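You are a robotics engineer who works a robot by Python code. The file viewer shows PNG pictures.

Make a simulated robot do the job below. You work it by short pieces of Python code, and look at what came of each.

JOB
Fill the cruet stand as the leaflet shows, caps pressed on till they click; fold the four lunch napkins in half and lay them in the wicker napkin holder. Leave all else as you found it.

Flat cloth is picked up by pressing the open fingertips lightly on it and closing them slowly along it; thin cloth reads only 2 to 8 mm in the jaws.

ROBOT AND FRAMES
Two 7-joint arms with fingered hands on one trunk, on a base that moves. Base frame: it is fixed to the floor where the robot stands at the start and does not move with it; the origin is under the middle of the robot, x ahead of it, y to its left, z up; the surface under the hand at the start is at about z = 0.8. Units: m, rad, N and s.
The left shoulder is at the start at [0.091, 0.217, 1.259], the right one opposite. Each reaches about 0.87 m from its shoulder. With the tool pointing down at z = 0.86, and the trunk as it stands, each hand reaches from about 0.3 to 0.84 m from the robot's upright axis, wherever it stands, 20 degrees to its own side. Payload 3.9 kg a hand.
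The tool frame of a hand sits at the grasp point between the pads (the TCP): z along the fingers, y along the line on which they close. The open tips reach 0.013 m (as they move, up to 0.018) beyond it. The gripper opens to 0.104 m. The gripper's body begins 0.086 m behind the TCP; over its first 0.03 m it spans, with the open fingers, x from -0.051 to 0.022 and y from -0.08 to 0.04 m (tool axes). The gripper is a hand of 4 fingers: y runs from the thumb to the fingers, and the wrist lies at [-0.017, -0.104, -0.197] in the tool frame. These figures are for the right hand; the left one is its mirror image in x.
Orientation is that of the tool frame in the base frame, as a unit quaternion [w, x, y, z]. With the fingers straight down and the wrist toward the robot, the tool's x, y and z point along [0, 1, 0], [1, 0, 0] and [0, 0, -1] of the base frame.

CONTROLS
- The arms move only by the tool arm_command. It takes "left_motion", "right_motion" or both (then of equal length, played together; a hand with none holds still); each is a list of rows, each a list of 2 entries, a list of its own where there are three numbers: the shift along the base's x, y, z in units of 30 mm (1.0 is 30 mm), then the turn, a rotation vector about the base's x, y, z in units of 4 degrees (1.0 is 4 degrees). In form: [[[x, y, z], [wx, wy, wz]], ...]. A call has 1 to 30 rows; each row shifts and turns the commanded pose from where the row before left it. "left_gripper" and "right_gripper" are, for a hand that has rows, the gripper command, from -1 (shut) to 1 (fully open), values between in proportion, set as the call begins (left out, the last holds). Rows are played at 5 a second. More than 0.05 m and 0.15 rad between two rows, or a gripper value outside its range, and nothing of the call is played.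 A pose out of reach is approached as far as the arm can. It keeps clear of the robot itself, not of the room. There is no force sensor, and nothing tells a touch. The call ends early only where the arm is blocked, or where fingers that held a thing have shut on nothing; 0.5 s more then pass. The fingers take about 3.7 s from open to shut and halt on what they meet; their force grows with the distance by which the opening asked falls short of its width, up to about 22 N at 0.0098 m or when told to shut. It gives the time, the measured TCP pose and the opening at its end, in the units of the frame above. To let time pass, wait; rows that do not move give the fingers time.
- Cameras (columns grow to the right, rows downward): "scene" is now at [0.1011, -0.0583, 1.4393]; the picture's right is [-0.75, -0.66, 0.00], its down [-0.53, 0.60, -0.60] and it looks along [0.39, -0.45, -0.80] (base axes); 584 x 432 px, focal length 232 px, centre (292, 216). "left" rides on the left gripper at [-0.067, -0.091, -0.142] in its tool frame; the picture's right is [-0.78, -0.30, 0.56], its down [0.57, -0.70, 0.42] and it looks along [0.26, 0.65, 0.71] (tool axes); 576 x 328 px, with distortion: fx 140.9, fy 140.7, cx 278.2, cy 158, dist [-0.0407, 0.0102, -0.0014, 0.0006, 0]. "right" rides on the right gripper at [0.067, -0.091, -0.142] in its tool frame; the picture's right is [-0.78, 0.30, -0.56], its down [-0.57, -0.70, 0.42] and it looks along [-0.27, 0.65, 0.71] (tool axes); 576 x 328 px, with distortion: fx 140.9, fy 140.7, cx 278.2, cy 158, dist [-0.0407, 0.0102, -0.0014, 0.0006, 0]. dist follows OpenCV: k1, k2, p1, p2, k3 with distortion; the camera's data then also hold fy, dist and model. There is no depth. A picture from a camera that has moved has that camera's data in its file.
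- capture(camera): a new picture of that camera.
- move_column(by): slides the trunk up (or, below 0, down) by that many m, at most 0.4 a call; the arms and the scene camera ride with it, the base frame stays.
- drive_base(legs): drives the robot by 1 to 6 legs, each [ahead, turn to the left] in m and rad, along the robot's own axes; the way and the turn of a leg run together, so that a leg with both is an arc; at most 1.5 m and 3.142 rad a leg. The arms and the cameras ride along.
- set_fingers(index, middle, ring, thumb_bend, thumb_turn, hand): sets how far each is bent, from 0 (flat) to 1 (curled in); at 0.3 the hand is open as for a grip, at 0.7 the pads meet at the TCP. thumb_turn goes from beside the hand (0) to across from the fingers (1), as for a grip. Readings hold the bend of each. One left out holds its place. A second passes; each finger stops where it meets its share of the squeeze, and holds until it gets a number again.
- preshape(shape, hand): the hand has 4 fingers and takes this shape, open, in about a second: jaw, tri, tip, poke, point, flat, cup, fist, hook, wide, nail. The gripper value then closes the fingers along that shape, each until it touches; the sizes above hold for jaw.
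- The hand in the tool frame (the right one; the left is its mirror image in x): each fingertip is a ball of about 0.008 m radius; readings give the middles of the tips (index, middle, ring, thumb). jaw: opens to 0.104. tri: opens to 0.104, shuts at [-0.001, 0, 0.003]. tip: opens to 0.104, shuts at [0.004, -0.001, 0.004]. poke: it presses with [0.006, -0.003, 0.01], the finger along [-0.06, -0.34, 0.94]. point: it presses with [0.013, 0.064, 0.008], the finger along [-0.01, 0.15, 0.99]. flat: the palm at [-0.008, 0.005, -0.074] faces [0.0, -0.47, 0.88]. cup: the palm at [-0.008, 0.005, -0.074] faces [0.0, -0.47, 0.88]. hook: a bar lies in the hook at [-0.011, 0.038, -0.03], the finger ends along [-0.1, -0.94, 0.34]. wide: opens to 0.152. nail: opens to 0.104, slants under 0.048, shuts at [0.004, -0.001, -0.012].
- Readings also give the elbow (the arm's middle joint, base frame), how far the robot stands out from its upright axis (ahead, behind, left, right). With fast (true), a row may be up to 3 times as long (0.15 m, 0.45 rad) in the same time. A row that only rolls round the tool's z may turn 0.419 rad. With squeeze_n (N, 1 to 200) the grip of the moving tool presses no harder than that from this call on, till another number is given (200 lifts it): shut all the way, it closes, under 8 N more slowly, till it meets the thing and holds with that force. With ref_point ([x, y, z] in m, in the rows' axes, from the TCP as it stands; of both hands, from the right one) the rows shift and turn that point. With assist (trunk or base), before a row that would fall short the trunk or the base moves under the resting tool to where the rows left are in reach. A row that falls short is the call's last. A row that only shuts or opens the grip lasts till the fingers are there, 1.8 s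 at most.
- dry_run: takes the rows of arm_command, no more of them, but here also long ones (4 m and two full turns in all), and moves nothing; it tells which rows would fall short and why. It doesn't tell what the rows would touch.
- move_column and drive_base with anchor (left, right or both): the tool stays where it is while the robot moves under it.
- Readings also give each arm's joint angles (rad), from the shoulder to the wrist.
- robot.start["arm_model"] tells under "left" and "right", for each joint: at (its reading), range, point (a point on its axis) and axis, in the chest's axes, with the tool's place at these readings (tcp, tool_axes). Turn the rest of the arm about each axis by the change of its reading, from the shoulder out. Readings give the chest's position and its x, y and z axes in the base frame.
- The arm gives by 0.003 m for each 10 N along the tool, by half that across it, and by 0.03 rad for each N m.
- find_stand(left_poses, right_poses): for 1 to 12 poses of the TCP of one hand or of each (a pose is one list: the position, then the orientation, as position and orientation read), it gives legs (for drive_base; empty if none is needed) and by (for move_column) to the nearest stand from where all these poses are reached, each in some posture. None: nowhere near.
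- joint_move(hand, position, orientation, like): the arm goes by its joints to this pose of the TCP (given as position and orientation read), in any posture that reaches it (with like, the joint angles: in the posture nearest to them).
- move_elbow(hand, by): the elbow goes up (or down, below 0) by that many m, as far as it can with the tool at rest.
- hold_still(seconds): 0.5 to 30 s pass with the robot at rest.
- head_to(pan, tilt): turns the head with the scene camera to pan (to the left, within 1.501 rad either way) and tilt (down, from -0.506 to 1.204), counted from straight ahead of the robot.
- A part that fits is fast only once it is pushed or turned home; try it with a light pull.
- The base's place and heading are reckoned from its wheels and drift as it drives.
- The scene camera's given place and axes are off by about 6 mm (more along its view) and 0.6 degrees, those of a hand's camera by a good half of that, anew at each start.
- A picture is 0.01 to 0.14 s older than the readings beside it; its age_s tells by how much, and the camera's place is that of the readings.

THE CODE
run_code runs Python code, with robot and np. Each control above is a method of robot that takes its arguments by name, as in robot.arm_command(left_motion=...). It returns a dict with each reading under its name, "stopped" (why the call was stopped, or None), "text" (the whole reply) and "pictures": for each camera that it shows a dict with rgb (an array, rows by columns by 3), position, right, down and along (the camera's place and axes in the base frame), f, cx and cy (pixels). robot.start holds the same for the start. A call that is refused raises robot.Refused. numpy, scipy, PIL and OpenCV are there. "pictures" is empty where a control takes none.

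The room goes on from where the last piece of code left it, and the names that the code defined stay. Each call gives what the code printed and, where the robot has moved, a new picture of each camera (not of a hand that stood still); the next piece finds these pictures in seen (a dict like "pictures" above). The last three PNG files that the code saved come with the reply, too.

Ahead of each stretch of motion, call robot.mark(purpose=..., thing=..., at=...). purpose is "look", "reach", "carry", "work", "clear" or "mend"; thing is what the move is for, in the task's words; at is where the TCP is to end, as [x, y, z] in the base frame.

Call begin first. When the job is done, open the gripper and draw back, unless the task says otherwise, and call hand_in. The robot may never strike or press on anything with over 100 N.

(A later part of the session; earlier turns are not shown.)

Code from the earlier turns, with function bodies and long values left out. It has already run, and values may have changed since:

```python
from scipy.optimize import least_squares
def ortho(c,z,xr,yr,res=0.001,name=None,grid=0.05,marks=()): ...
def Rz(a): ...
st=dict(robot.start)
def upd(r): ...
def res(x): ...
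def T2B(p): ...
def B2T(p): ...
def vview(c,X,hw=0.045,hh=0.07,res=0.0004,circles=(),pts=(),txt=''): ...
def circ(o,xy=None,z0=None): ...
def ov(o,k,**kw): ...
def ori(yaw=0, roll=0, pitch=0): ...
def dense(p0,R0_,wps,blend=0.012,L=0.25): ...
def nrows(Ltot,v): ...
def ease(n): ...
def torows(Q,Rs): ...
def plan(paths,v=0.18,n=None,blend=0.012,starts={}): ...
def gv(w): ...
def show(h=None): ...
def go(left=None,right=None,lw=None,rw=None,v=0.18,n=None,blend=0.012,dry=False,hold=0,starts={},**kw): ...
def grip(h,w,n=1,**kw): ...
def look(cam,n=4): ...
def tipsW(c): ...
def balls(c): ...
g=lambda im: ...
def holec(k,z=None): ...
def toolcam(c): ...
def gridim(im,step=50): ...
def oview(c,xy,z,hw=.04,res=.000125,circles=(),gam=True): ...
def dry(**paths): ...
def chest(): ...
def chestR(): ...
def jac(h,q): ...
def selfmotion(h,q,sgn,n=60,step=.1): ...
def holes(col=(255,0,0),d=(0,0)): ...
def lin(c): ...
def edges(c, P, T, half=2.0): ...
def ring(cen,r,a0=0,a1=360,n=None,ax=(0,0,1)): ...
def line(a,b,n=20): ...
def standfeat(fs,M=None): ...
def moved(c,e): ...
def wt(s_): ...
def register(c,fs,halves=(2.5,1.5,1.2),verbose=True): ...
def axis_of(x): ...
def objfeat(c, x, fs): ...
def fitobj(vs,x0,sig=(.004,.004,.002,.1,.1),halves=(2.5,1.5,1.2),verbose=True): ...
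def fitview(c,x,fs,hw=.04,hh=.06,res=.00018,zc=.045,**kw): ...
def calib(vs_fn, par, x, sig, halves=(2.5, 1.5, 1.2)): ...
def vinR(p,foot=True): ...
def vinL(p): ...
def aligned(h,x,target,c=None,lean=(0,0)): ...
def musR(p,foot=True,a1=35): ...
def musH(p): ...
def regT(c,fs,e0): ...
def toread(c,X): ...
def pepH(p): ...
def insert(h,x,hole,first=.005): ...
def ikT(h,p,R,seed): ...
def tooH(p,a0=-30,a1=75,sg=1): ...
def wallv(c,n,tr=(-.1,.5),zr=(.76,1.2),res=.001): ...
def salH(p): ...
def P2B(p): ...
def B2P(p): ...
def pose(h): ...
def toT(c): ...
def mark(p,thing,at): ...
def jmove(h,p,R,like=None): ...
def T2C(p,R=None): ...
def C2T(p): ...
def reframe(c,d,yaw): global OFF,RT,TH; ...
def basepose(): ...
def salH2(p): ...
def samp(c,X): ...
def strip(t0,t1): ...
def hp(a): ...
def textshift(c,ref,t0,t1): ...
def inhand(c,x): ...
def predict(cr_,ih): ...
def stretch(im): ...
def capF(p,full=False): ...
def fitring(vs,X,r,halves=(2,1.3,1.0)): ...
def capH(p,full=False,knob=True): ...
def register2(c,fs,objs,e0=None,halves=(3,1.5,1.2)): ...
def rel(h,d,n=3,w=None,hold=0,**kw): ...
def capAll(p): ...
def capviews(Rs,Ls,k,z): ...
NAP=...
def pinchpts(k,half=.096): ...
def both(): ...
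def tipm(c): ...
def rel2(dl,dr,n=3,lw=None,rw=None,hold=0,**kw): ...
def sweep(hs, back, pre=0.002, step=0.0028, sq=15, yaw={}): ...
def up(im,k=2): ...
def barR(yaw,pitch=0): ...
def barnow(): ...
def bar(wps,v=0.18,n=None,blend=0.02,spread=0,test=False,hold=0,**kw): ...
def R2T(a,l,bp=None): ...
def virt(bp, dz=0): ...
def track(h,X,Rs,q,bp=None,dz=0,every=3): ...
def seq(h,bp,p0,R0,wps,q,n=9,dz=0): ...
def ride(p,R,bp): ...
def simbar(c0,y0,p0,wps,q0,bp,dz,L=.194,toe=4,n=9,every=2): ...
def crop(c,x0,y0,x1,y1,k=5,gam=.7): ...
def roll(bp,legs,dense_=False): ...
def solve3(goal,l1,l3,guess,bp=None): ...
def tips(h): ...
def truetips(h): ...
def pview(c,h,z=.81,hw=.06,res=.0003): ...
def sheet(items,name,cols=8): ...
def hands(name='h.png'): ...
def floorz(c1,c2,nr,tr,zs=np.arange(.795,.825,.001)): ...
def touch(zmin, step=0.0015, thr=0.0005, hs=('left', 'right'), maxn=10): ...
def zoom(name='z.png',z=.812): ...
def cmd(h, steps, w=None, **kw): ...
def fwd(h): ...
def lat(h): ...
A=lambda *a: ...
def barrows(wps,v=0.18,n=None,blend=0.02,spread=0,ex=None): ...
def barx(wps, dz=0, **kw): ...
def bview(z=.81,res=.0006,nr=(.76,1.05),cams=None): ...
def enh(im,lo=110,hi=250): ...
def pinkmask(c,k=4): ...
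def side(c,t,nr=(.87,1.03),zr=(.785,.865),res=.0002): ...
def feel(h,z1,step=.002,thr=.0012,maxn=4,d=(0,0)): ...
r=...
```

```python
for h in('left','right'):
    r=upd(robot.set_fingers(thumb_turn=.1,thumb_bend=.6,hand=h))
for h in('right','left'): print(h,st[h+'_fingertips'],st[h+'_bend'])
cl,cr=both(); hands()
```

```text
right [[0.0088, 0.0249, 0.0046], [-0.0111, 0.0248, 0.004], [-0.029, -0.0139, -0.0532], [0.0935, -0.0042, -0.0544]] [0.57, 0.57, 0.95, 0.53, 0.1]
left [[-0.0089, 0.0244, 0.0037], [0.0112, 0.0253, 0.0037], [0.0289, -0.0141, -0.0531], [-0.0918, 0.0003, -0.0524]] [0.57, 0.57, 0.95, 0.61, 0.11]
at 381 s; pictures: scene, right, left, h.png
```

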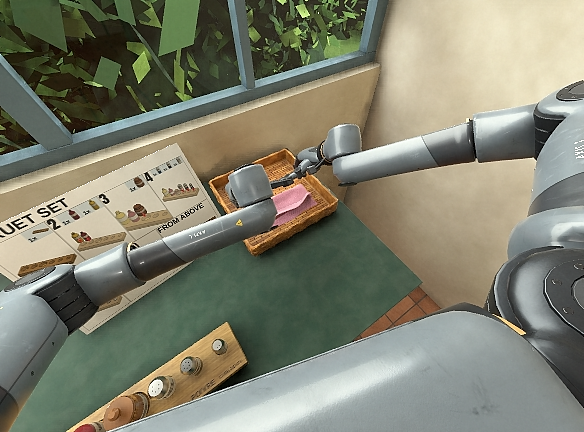

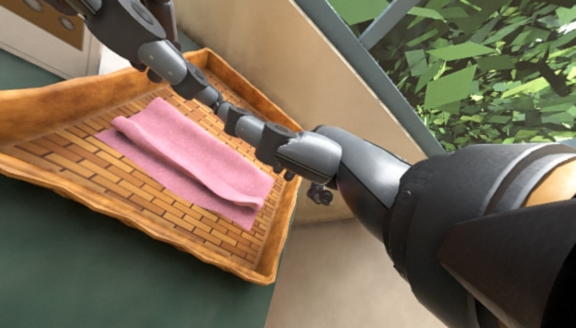

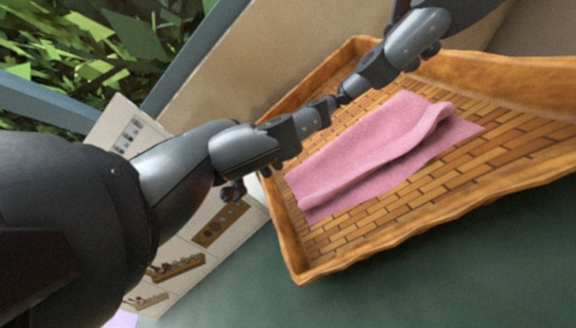

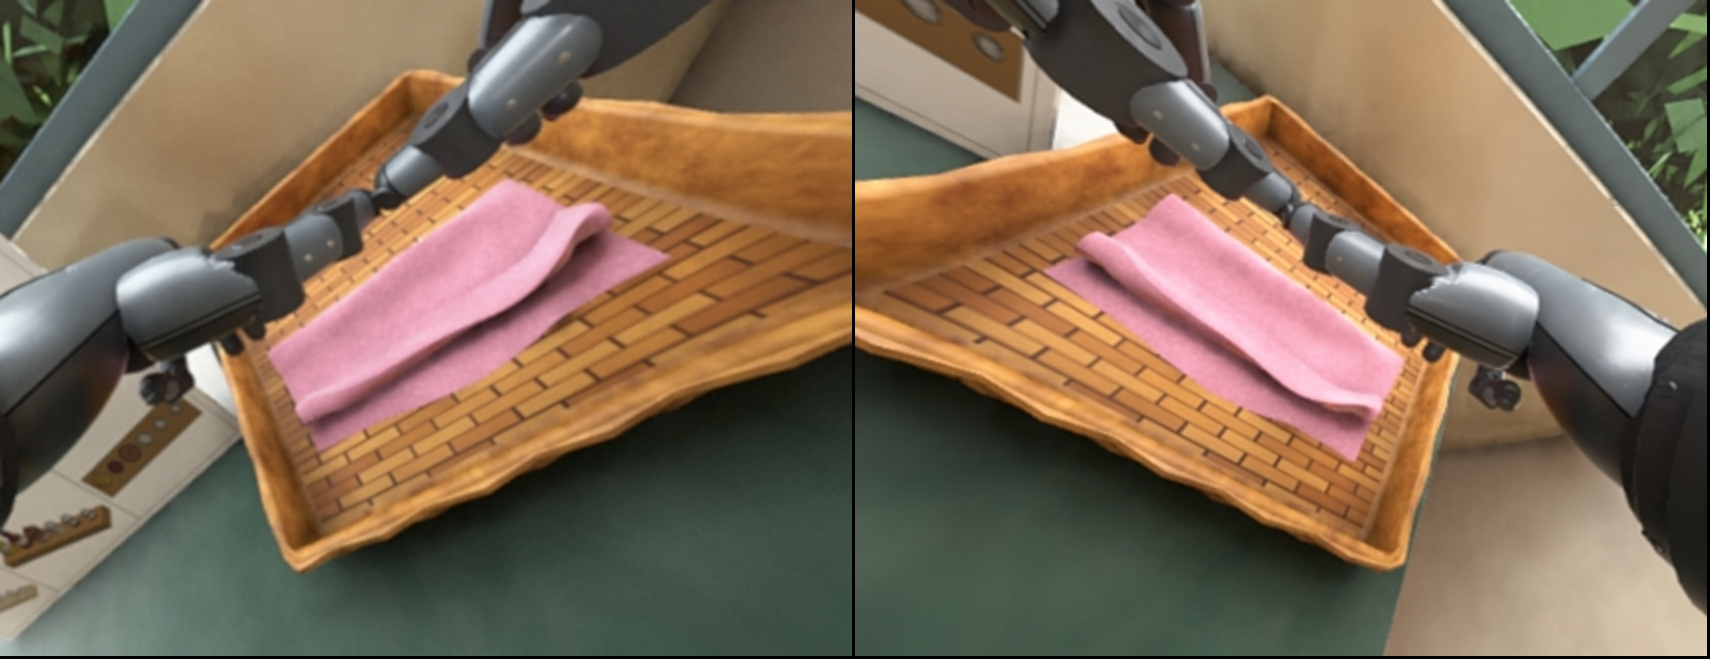

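```python
go(left=[((.812,-.6185,.86),ori(-3,0,0)),(.809,-.6185,.826),(.785,-.6185,.8255)],right=[((.803,-.827,.856),ori(-1.5,0,0)),(.805,-.827,.823),(.78,-.827,.8225)],v=.08,blend=.004,hold=1)
cl,cr=both(); hands('h0.png')
print(rel2([-.03,0,-.001],[-.038,0,-.001],n=5,hold=1))
cl,cr=both(); hands()
```

```text
left t 382.9 pos [ 0.7848 -0.6186  0.8258] rot [ 0.  -0.2 -3. ] w 0.09 q [0.78, 0.38, -1.35, 1.65, 0.19, -1.53, 1.75]
right t 382.9 pos [ 0.7808 -0.8266  0.8227] rot [ 0.1  0.3 -1.5] w 0.0904 q [1.03, 1.21, -1.7, 1.76, 0.47, -0.44, 1.26]
(array([ 0.75423709, -0.61863468,  0.8253    ]), array([ 0.74182685, -0.82688954,  0.8218    ]))
at 384 s; pictures: scene, right, left, h0.png, h.png
```

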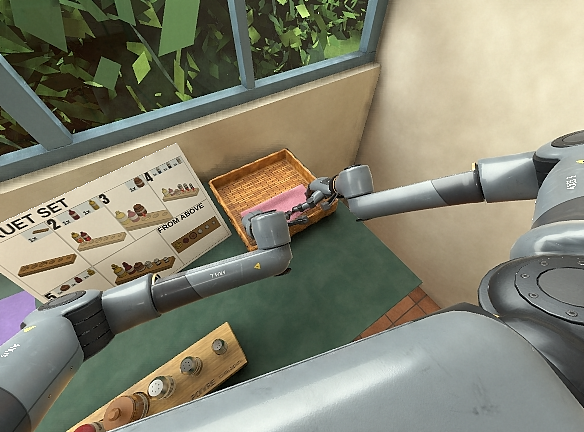

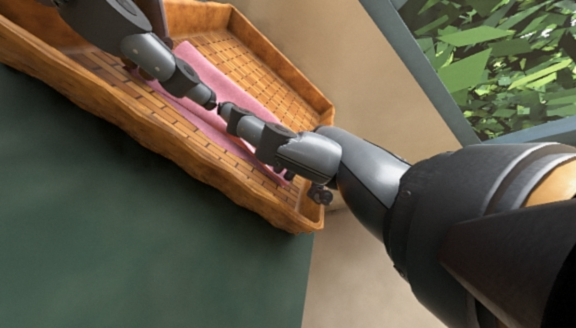

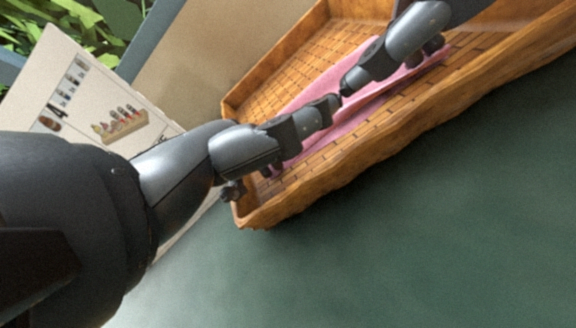

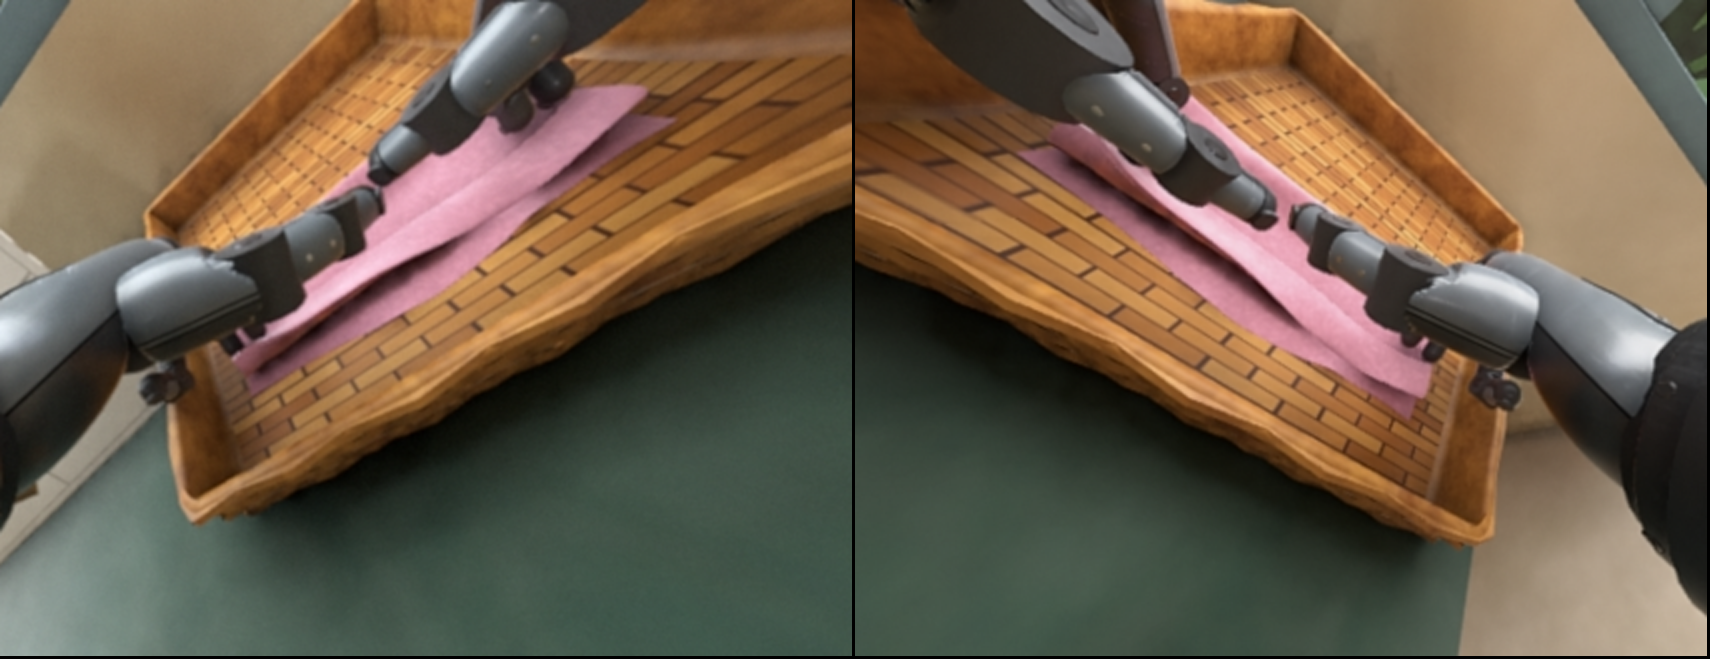

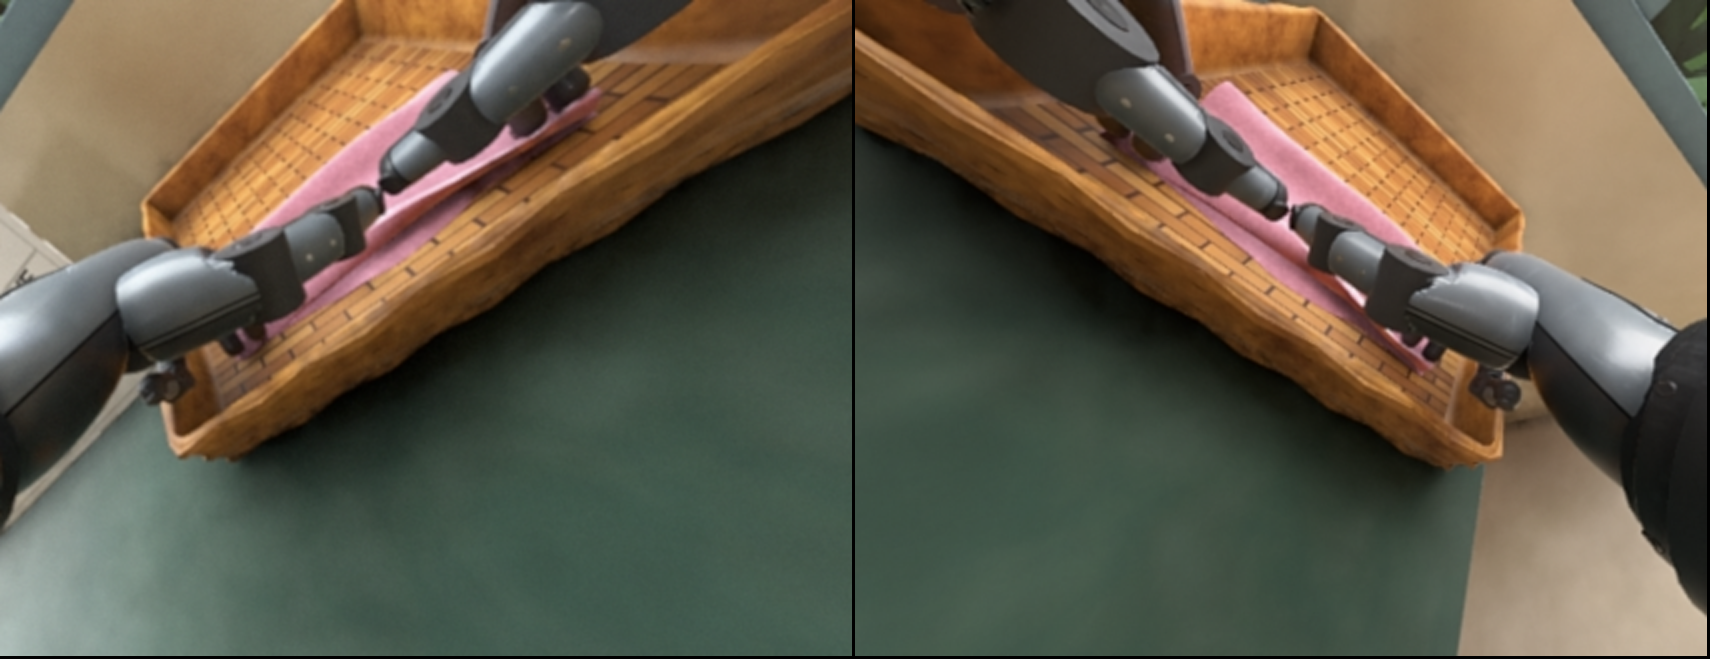

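```python
print(rel2([0,0,-.004],[0,0,-.004],n=1,hold=3))
go(left=[(.756,-.6185,.85),(.80,-.6185,.90)],right=[(.744,-.827,.847),(.795,-.827,.897)],v=.15,hold=1)
cs=look('scene',6); cl=look('left',8); cr=look('right',6); hands(); bview(.809,nr=(.70,.98))
```

```text
(array([ 0.75449218, -0.61875687,  0.8226    ]), array([ 0.74198226, -0.82672877,  0.8181    ]))
left t 386.6 pos [ 0.8003 -0.6182  0.8988] rot [ 0.2  0.  -3.2] w 0.09 q [0.84, 0.42, -1.23, 1.77, 0.28, -1.65, 1.66]
right t 386.6 pos [ 0.7959 -0.8268  0.8965] rot [-0.3  0.6 -1.5] w 0.0904 q [1.24, 1.3, -1.76, 1.89, 0.72, -0.51, 1.12]
at 387 s; pictures: scene, right, left, h.png, o.png
```

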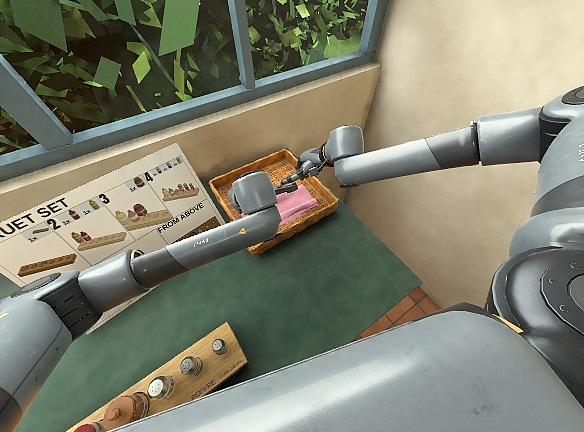

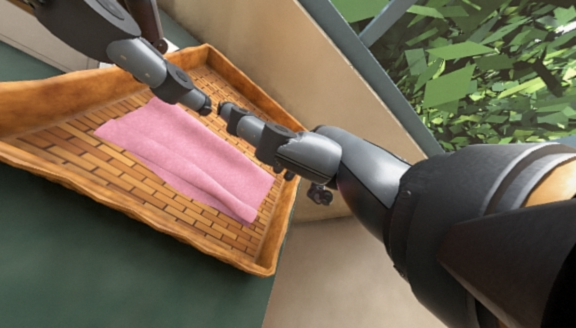

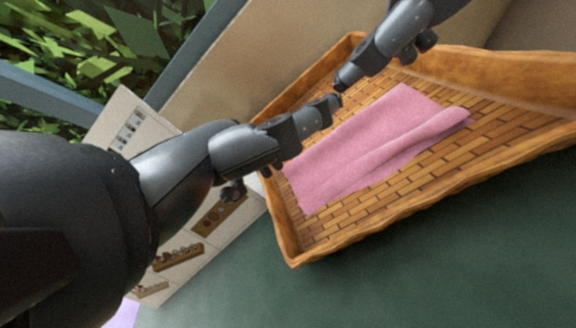

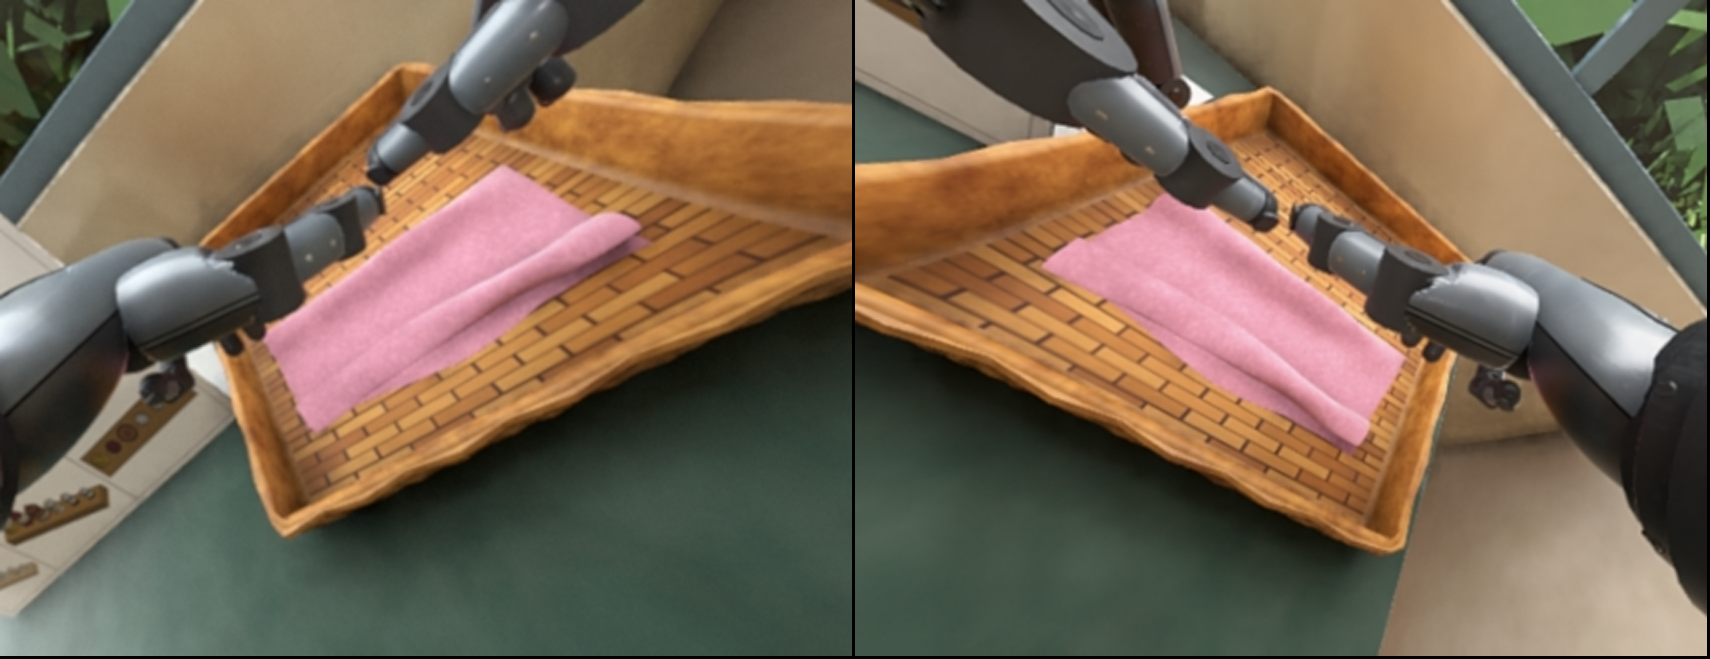

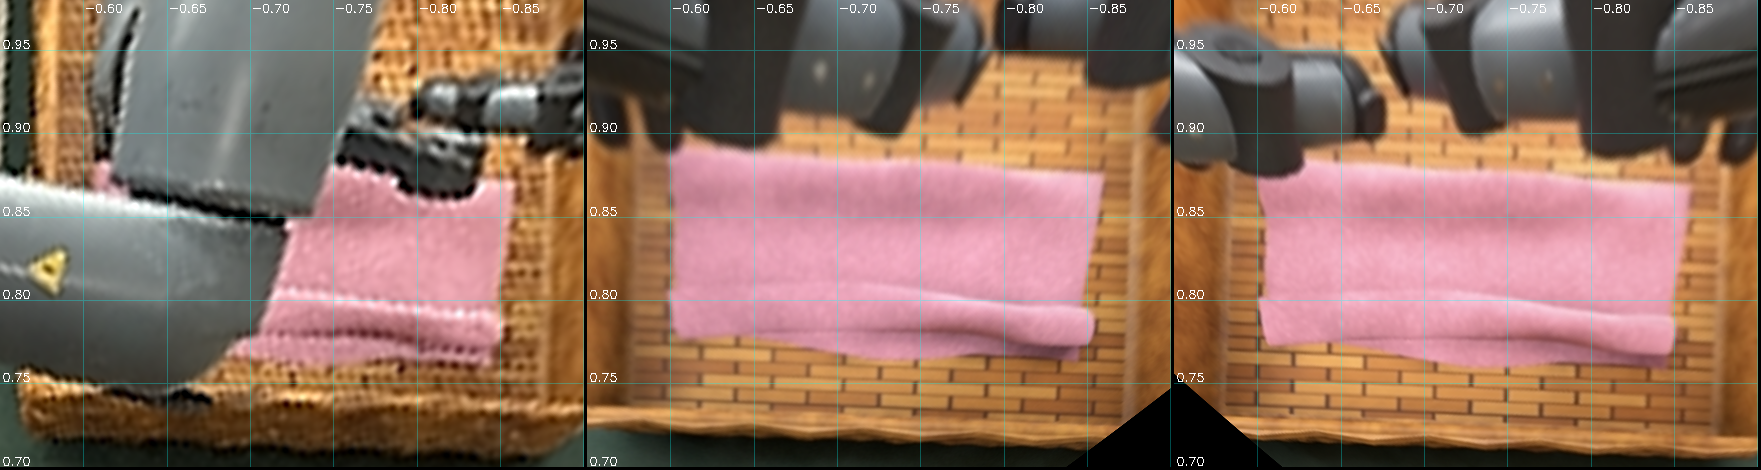

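```python
cl=look('left',14); cr=look('right',10)
sheet([crop(cl,405,85,485,145,11,1.6),crop(cl,280,165,360,225,11,1.6),crop(cr,205,175,285,235,11,1.6),crop(cr,85,100,165,160,11,1.6)],'h.png',2)
```

```text
at 387 s; pictures: h.png
```

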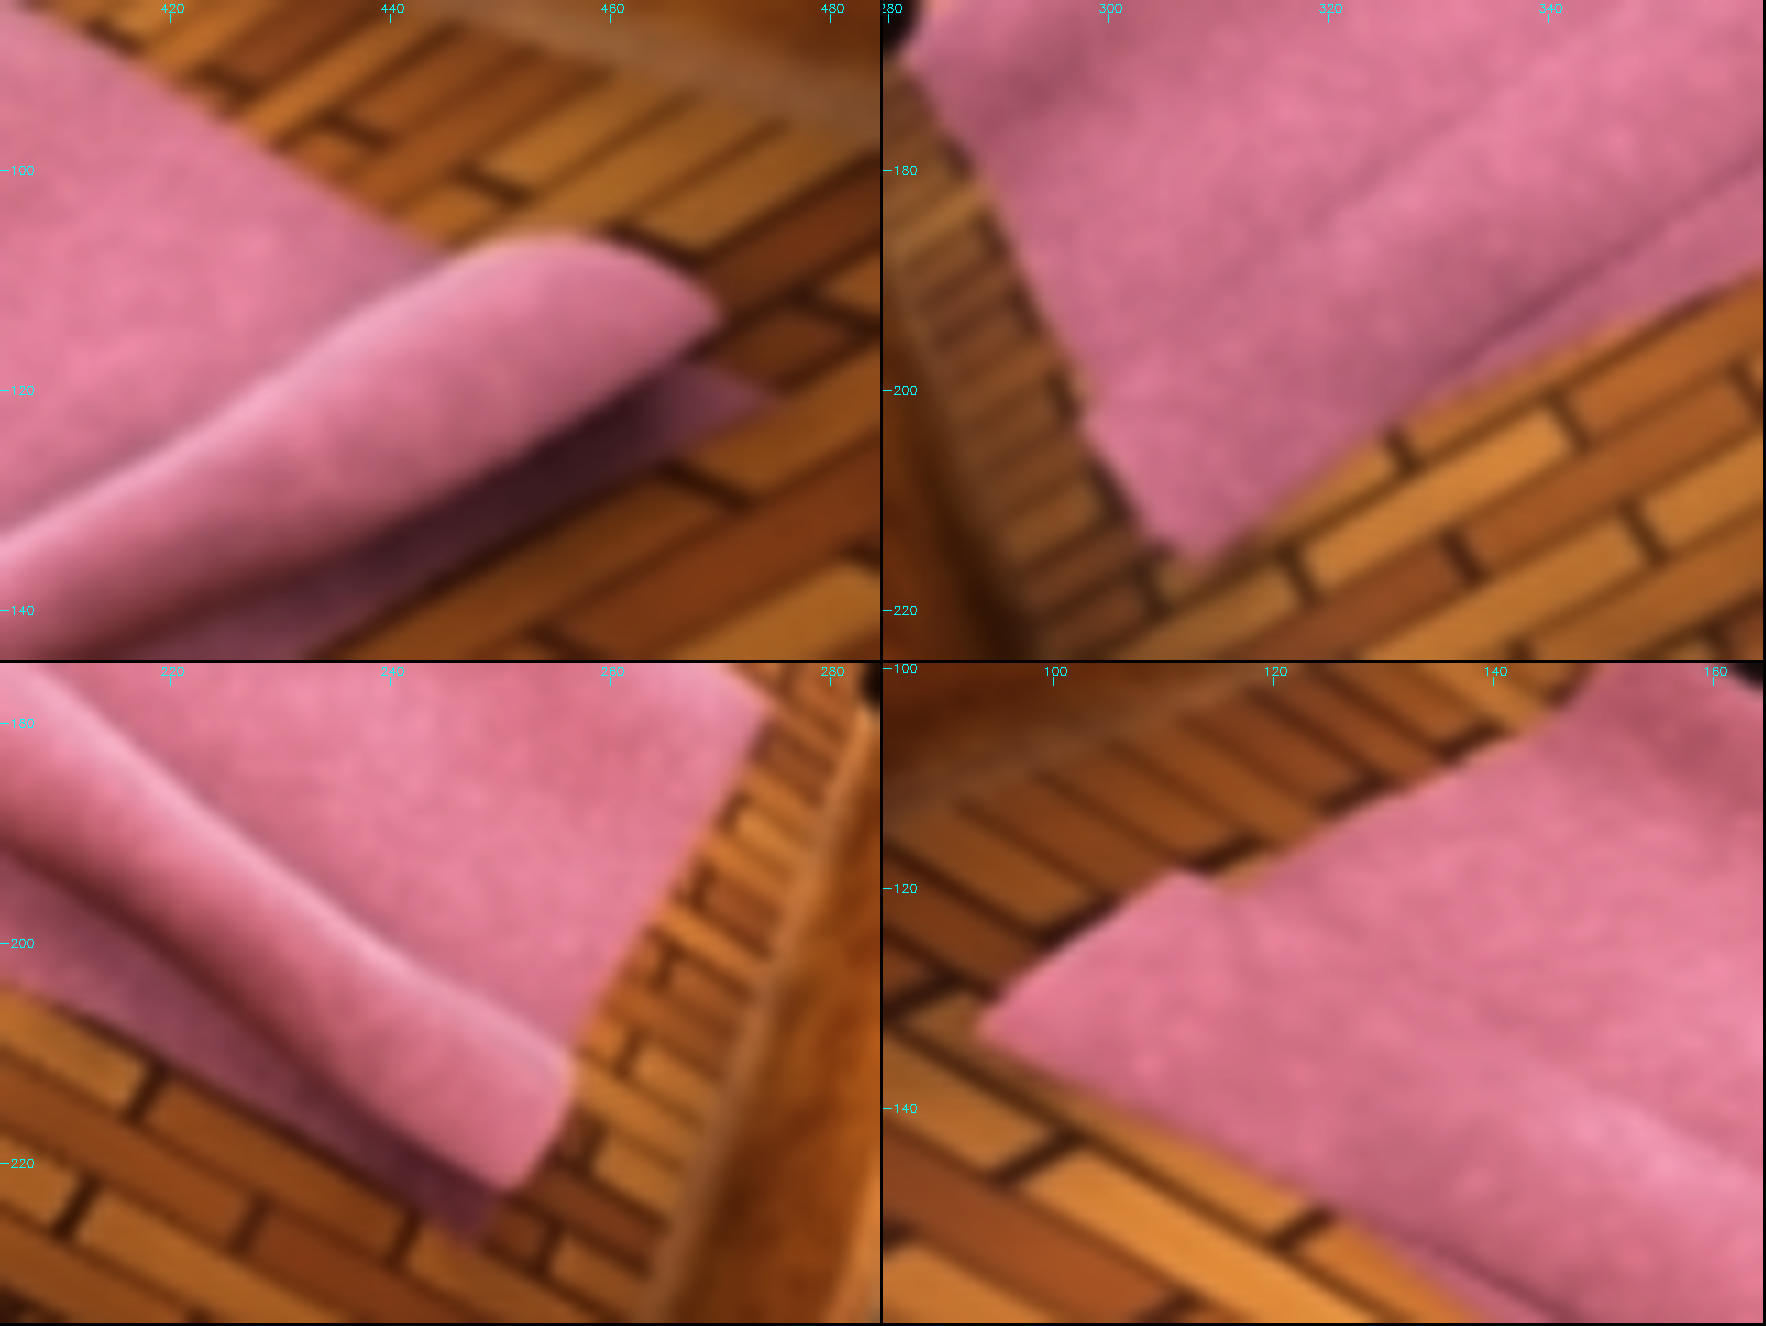

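```python
print(NAP)
mark('reach','purple napkin',(.785,.105,.82))
for h in('left','right'): upd(robot.preshape(shape='tri',hand=h))
upd(robot.move_column(by=.14)); show(); print(st['left_bend'],st['right_bend'],B2P(st['left_elbow']),B2P(st['right_elbow']))
def solve4(goal,bp,l1,l3,guess):
    f=lambda v:roll(bp,[[l1,v[0]],[v[1],0],[l3,v[2]]])-goal
    s=least_squares(f,guess); v=s.x
    return [[float(l1),float(v[0])],[float(v[1]),0.],[float(l3),float(v[2])]]
bpP=np.array([.205,.11,np.radians(-4)])
legs=solve4(bpP,basepose(),-.25,.07,[-1.2,-.4,1.4]); print(legs); print(roll(basepose(),legs,True)[::5].round(2))
```

```text
{'pink': [(0.454, -0.001), (0.4568, 0.2505), (0.7129, 0.2444), (0.7093, -0.0072)], 'yellow': [(0.452, 0.303), (0.479, 0.555), (0.733, 0.527), (0.708, 0.275)], 'purple': [(0.75, -0.003), (0.769, 0.248), (1.023, 0.23), (1.006, -0.022)], 'white': [(0.766, 0.279), (0.765, 0.532), (1.026, 0.532), (1.024, 0.281)]}
left t 390.7 pos [ 0.8002 -0.619   1.0381] rot [-0.1 -0.1 -3.2] w 0.1008 q [0.85, 0.42, -1.24, 1.77, 0.28, -1.65, 1.67]
right t 390.7 pos [ 0.7952 -0.8277  1.0353] rot [-0.3  0.5 -1.6] w 0.1 q [1.24, 1.31, -1.76, 1.89, 0.72, -0.51, 1.12]
[0.32, 0.3, 0.95, 0.3, 0.98] [0.31, 0.3, 0.95, 0.32, 0.97] [ 0.6861182 -0.2476939  1.2139   ] [ 0.39587201 -0.92861591  1.4011    ]
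[[-0.25, -1.2293987563831368], [-0.3791644423795186, 0.0], [0.07, 1.4928865771303612]]
[[ 0.3  -0.41 -0.33]
 [ 0.25 -0.38 -0.64]
 [ 0.2  -0.34 -0.95]
 [ 0.17 -0.28 -1.26]
 [ 0.16 -0.22 -1.56]
 [ 0.16 -0.13 -1.56]
 [ 0.16 -0.03 -1.56]
 [ 0.16  0.06 -1.56]
 [ 0.16  0.16 -1.56]
 [ 0.16  0.14 -1.19]
 [ 0.17  0.12 -0.82]
 [ 0.19  0.11 -0.44]
 [ 0.2   0.11 -0.07]]
at 391 s; pictures: scene, right, left
```

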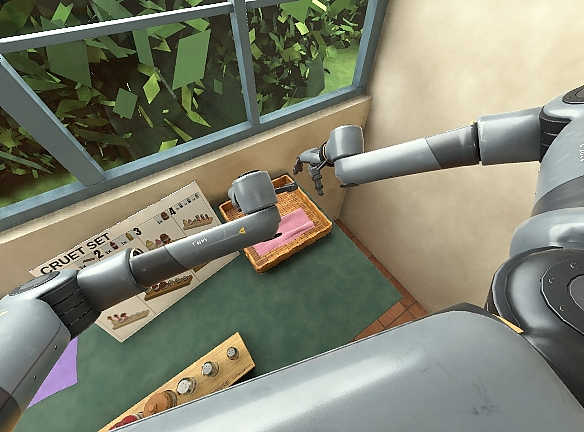

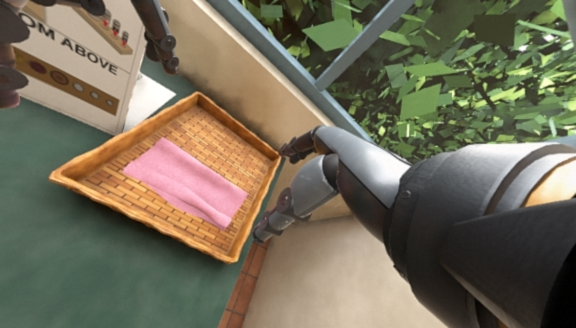

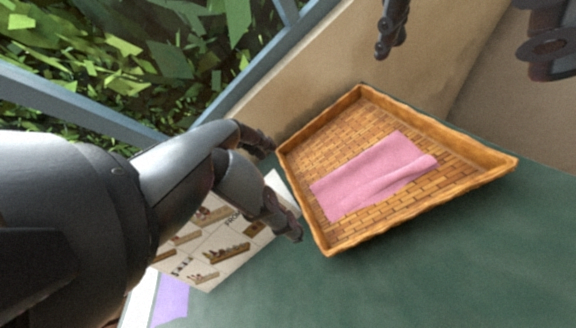

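```python
hd=np.degrees(basepose()[2])
go(left=[((*R2T(.52,.10),1.04),ori(hd-3,0,0))],right=[((*R2T(.52,-.11),1.04),ori(hd+3,0,0))],lw=.034,rw=.034,v=.2)
print(st['stands out'],B2P(st['left_elbow']),B2P(st['right_elbow']))
r=upd(robot.drive_base(legs=solve4(bpP,basepose(),-.25,.07,[-1.2,-.4,1.4]))); print(basepose(),st['time']); show()
cs=look('scene',4); cl,cr=both()
sheet([ortho(c,.802,(.62,1.1),(-.15,.6),.001,grid=.05) for c in(cs,cl,cr)],'o.png',2)
```

```text
left t 392.3 pos [ 0.8249 -0.4892  1.0408] rot [  0.2   0.1 -22.2] w 0.0356 q [0.67, 0.96, -1.16, 2.14, 0.35, -1.27, 1.35]
right t 392.3 pos [ 0.757  -0.6869  1.0414] rot [  0.1  -0.3 -16. ] w 0.036 q [1.15, 1.13, -1.67, 2.18, 0.41, -1.07, 1.69]
[0.58, 0.24, 0.49, 0.51] [ 0.67024142 -0.090965    1.2561    ] [ 0.4302662  -0.91459131  1.3629    ]
[ 0.19996125  0.10575573 -0.08430099] 401.6
left t 401.6 pos [0.7295 0.1595 1.0406] rot [ 0.2  0.1 -8.3] w 0.0336 q [0.67, 0.96, -1.15, 2.14, 0.35, -1.27, 1.34]
right t 401.6 pos [ 0.7105 -0.0489  1.0414] rot [ 0.1 -0.3 -2.1] w 0.0332 q [1.14, 1.13, -1.67, 2.18, 0.41, -1.07, 1.69]
at 402 s; pictures: scene, right, left, o.png
```

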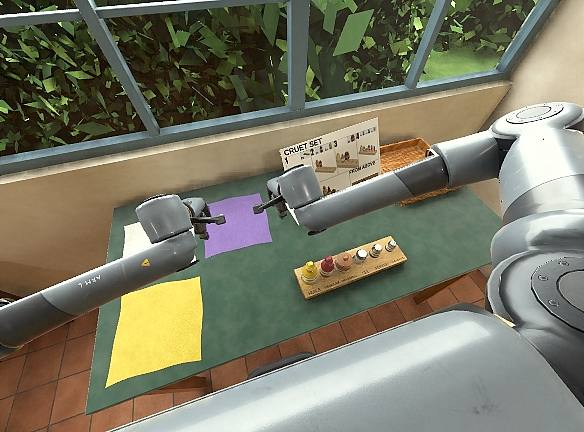

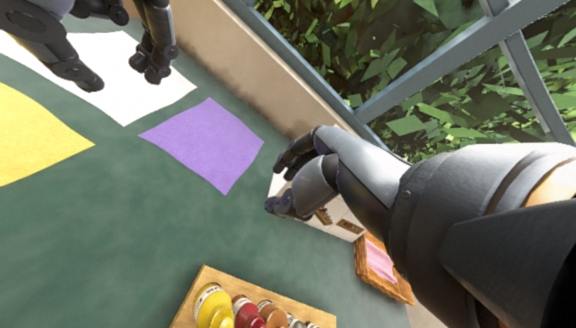

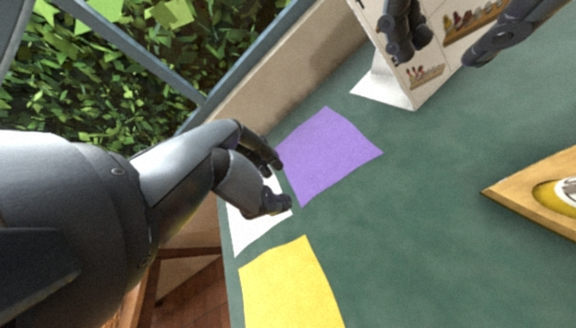

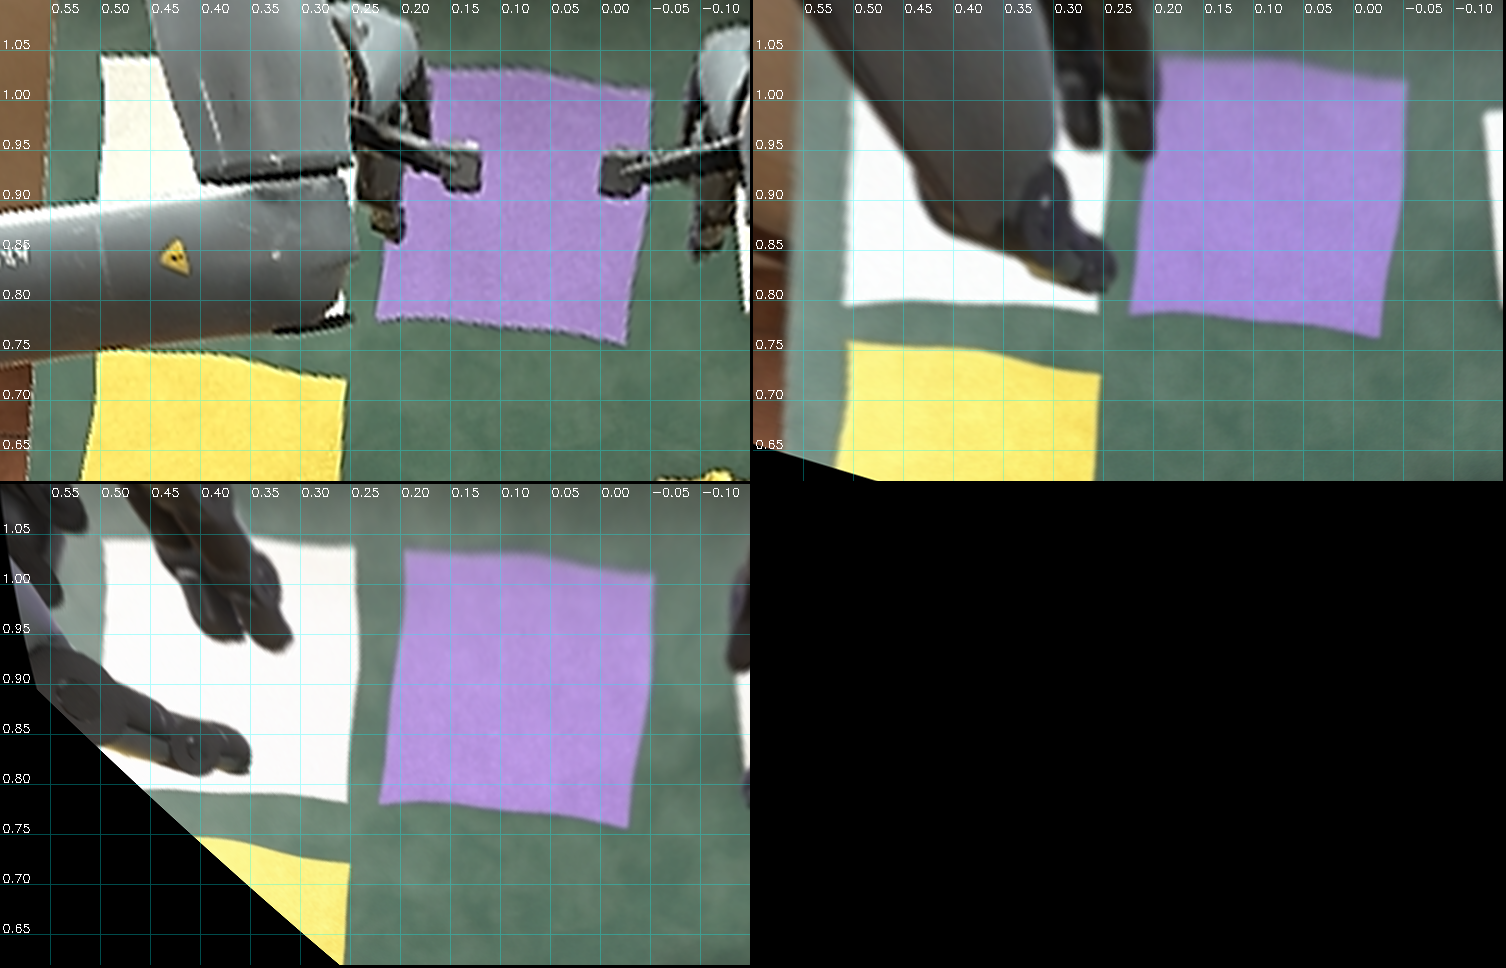

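```python
def refit(meas,true):
    M=np.array(meas,float); N=np.array(true,float); cm,cn=M.mean(0),N.mean(0); a,b=M-cm,N-cn
    yaw=np.arctan2((a[:,0]*b[:,1]-a[:,1]*b[:,0]).sum(),(a*b).sum()); print('shift',(cn-cm).round(4),'yaw',np.degrees(yaw).round(2),'res',(a@Rz(yaw)[:2,:2].T-b).round(4).tolist())
    reframe(cm,cn-cm,yaw)
refit([(.755,-.027),(.781,.224),(1.008,-.053),(.72,.253),(.75,.504),(1.047,.498)],[NAP['purple'][0],NAP['purple'][1],NAP['purple'][3],NAP['yellow'][3],NAP['yellow'][2],NAP['white'][2]])
print(basepose())
mark('reach','purple napkin',(.785,.12,.82))
go(left=[((.785,.215,.93),ori(-4,0,0)),((.795,.227,.85),ori(-4,0,0))],right=[((.765,.005,.93),ori(-3,0,0)),((.777,.016,.846),ori(-3,0,0))],v=.2,hold=1)
print(B2P(st['right_elbow']),st['left_fingertips'],st['right_fingertips'])
cl,cr=both(); sheet([pview(cl,'left',z=.802,hw=.05,res=.00025),pview(cr,'right',z=.802,hw=.05,res=.00025)],'o.png',2)
```

```text
shift [-0.0115  0.0263] yaw 1.72 res [[0.0014, -0.0002], [0.0008, 0.0005], [-0.001, 0.0004], [-0.0, 0.0006], [-0.0026, 0.0004], [0.0015, -0.0017]]
[ 0.19257684  0.11282452 -0.05427189]
left t 403.6 pos [0.7939 0.2266 0.8505] rot [ 0.1 -0.1 -4. ] w 0.0336 q [0.58, 0.68, -1.25, 1.39, 0.14, -0.78, 1.36]
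right t 403.6 pos [0.7759 0.0159 0.8458] rot [ 0.1  0.1 -3.1] w 0.0332 q [0.94, 0.56, -1.74, 1.33, 0.25, -0.8, 1.8]
[ 0.49032405 -0.22131751  1.238     ] [[-0.009, 0.0233, 0.0041], [0.0109, 0.0247, 0.0034], [0.029, -0.007, -0.0546], [0.0001, -0.0265, 0.0035]] [[0.0091, 0.0246, 0.004], [-0.0112, 0.0244, 0.0044], [-0.0301, -0.0073, -0.0536], [-0.0003, -0.0264, 0.003]]
at 404 s; pictures: scene, right, left, o.png
```

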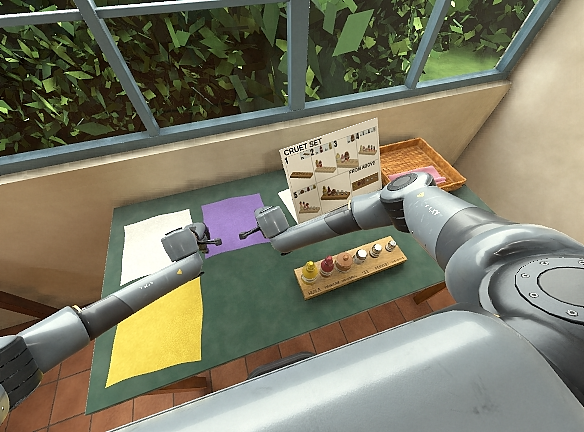

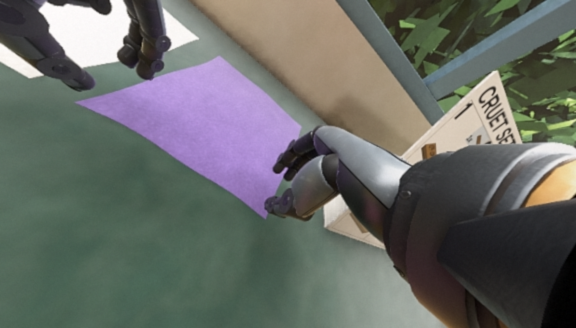

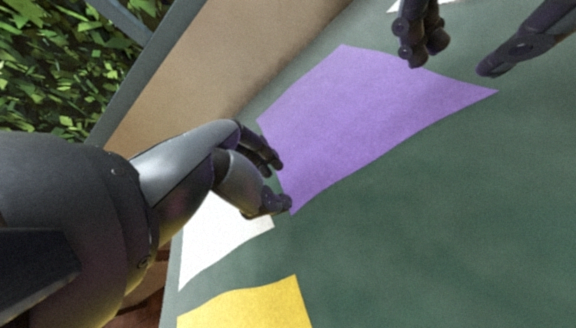

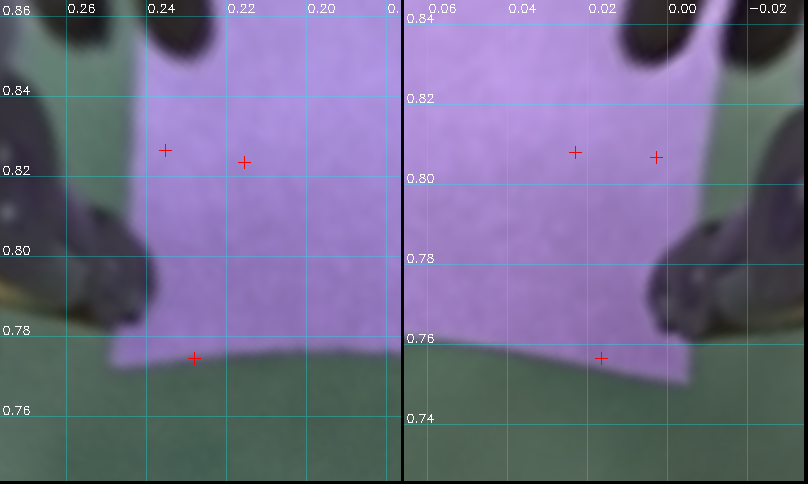

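```python
def feel2(z1,d={'left':(0,0),'right':(0,0)},step=.0017,thr=.0011,maxn=6):
    z={h:pose(h)[0][2] for h in z1}
    rel2([*d['left'],z1['left']-z['left']],[*d['right'],z1['right']-z['right']],n=4,hold=1)
    z0={h:pose(h)[0][2] for h in z1}; asked={h:(z0[h]+z1[h])/2 if z0[h]-z1[h]<.001 else z1[h] for h in z1}; print('start',z0)
    act={h for h in z1 if z0[h]-asked[h]<thr}
    for i in range(maxn):
        if not act: break
        a={}
        for h in act: a.update(cmd(h,[([0,0,-step],[0,0,0])])); asked[h]-=step
        upd(robot.arm_command(**a)); s=''
        for h in sorted(act):
            zz=pose(h)[0][2]; s+=' %s %.4f held %.4f'%(h,zz,zz-asked[h])
            if zz-asked[h]>thr: act=act-{h}
        print(s)
    return {h:round(pose(h)[0][2]-asked[h],4) for h in z1}
print(feel2({'left':.821,'right':.8165},{'left':(.006,-.002),'right':(.004,0)}))
cl,cr=both(); zoom(z=.805)
```

```text
start {'left': np.float64(0.8207), 'right': np.float64(0.8167)}
 left 0.8198 held 0.0007 right 0.8151 held 0.0002
 left 0.8175 held 0.0001 right 0.8131 held -0.0001
 left 0.8161 held 0.0004 right 0.8123 held 0.0008
 left 0.8157 held 0.0017 right 0.8110 held 0.0012
{'left': np.float64(0.0017), 'right': np.float64(0.0012)}
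at 407 s; pictures: scene, right, left, z.png
```

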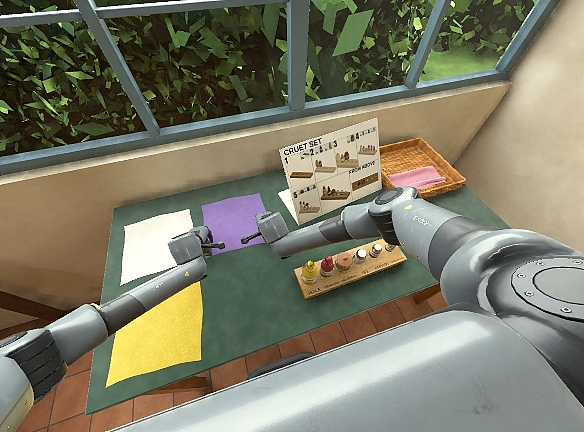

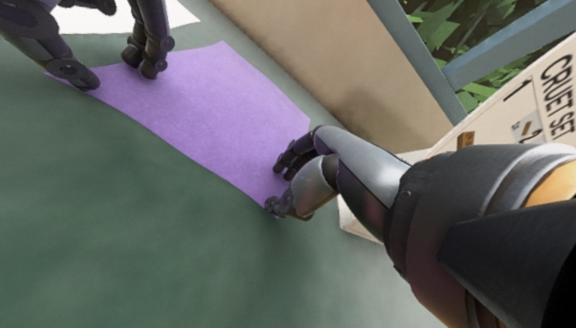

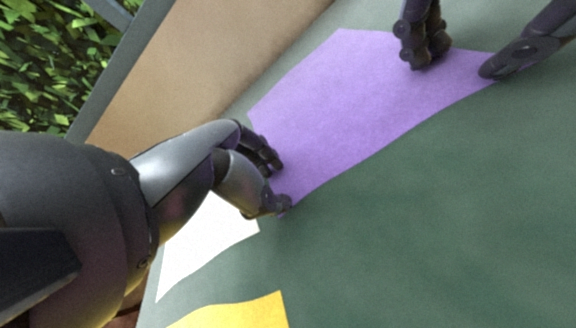

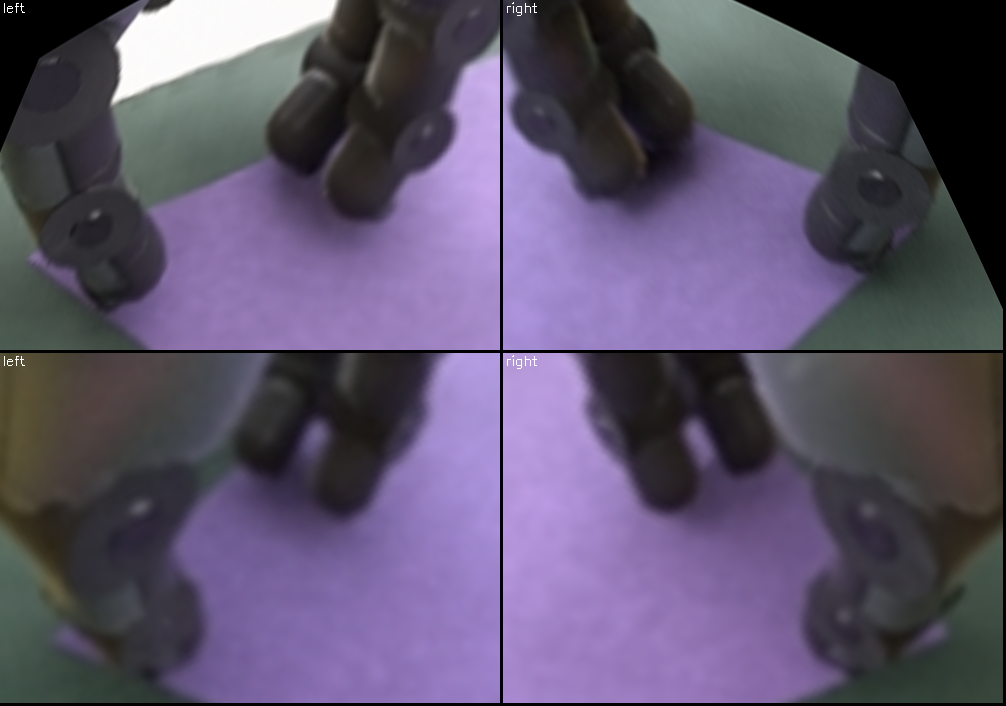

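```python
grip(['left','right'],.016,4,squeeze_n=15); show()
cl,cr=both(); zoom(z=.805)
```

```text
left t 409.1 w 0.016 [[-0.0079, 0.0176, 0.0041], [0.0109, 0.0161, 0.0035], [0.029, -0.007, -0.0546], [0.0001, -0.0154, 0.0033]]
right t 409.1 w 0.0148 [[0.0082, 0.0168, 0.0038], [-0.0112, 0.0152, 0.0037], [-0.0301, -0.0073, -0.0536], [-0.0001, -0.0166, 0.0026]]
left t 409.1 pos [0.8023 0.2246 0.8161] rot [-0.  -0.4 -3.9] w 0.016 q [0.59, 0.59, -1.28, 1.21, 0.1, -0.68, 1.4]
right t 409.1 pos [0.7808 0.0156 0.8111] rot [ 0.2  0.  -3.1] w 0.0148 q [0.88, 0.47, -1.74, 1.16, 0.21, -0.72, 1.8]
at 409 s; pictures: scene, right, left, z.png
```

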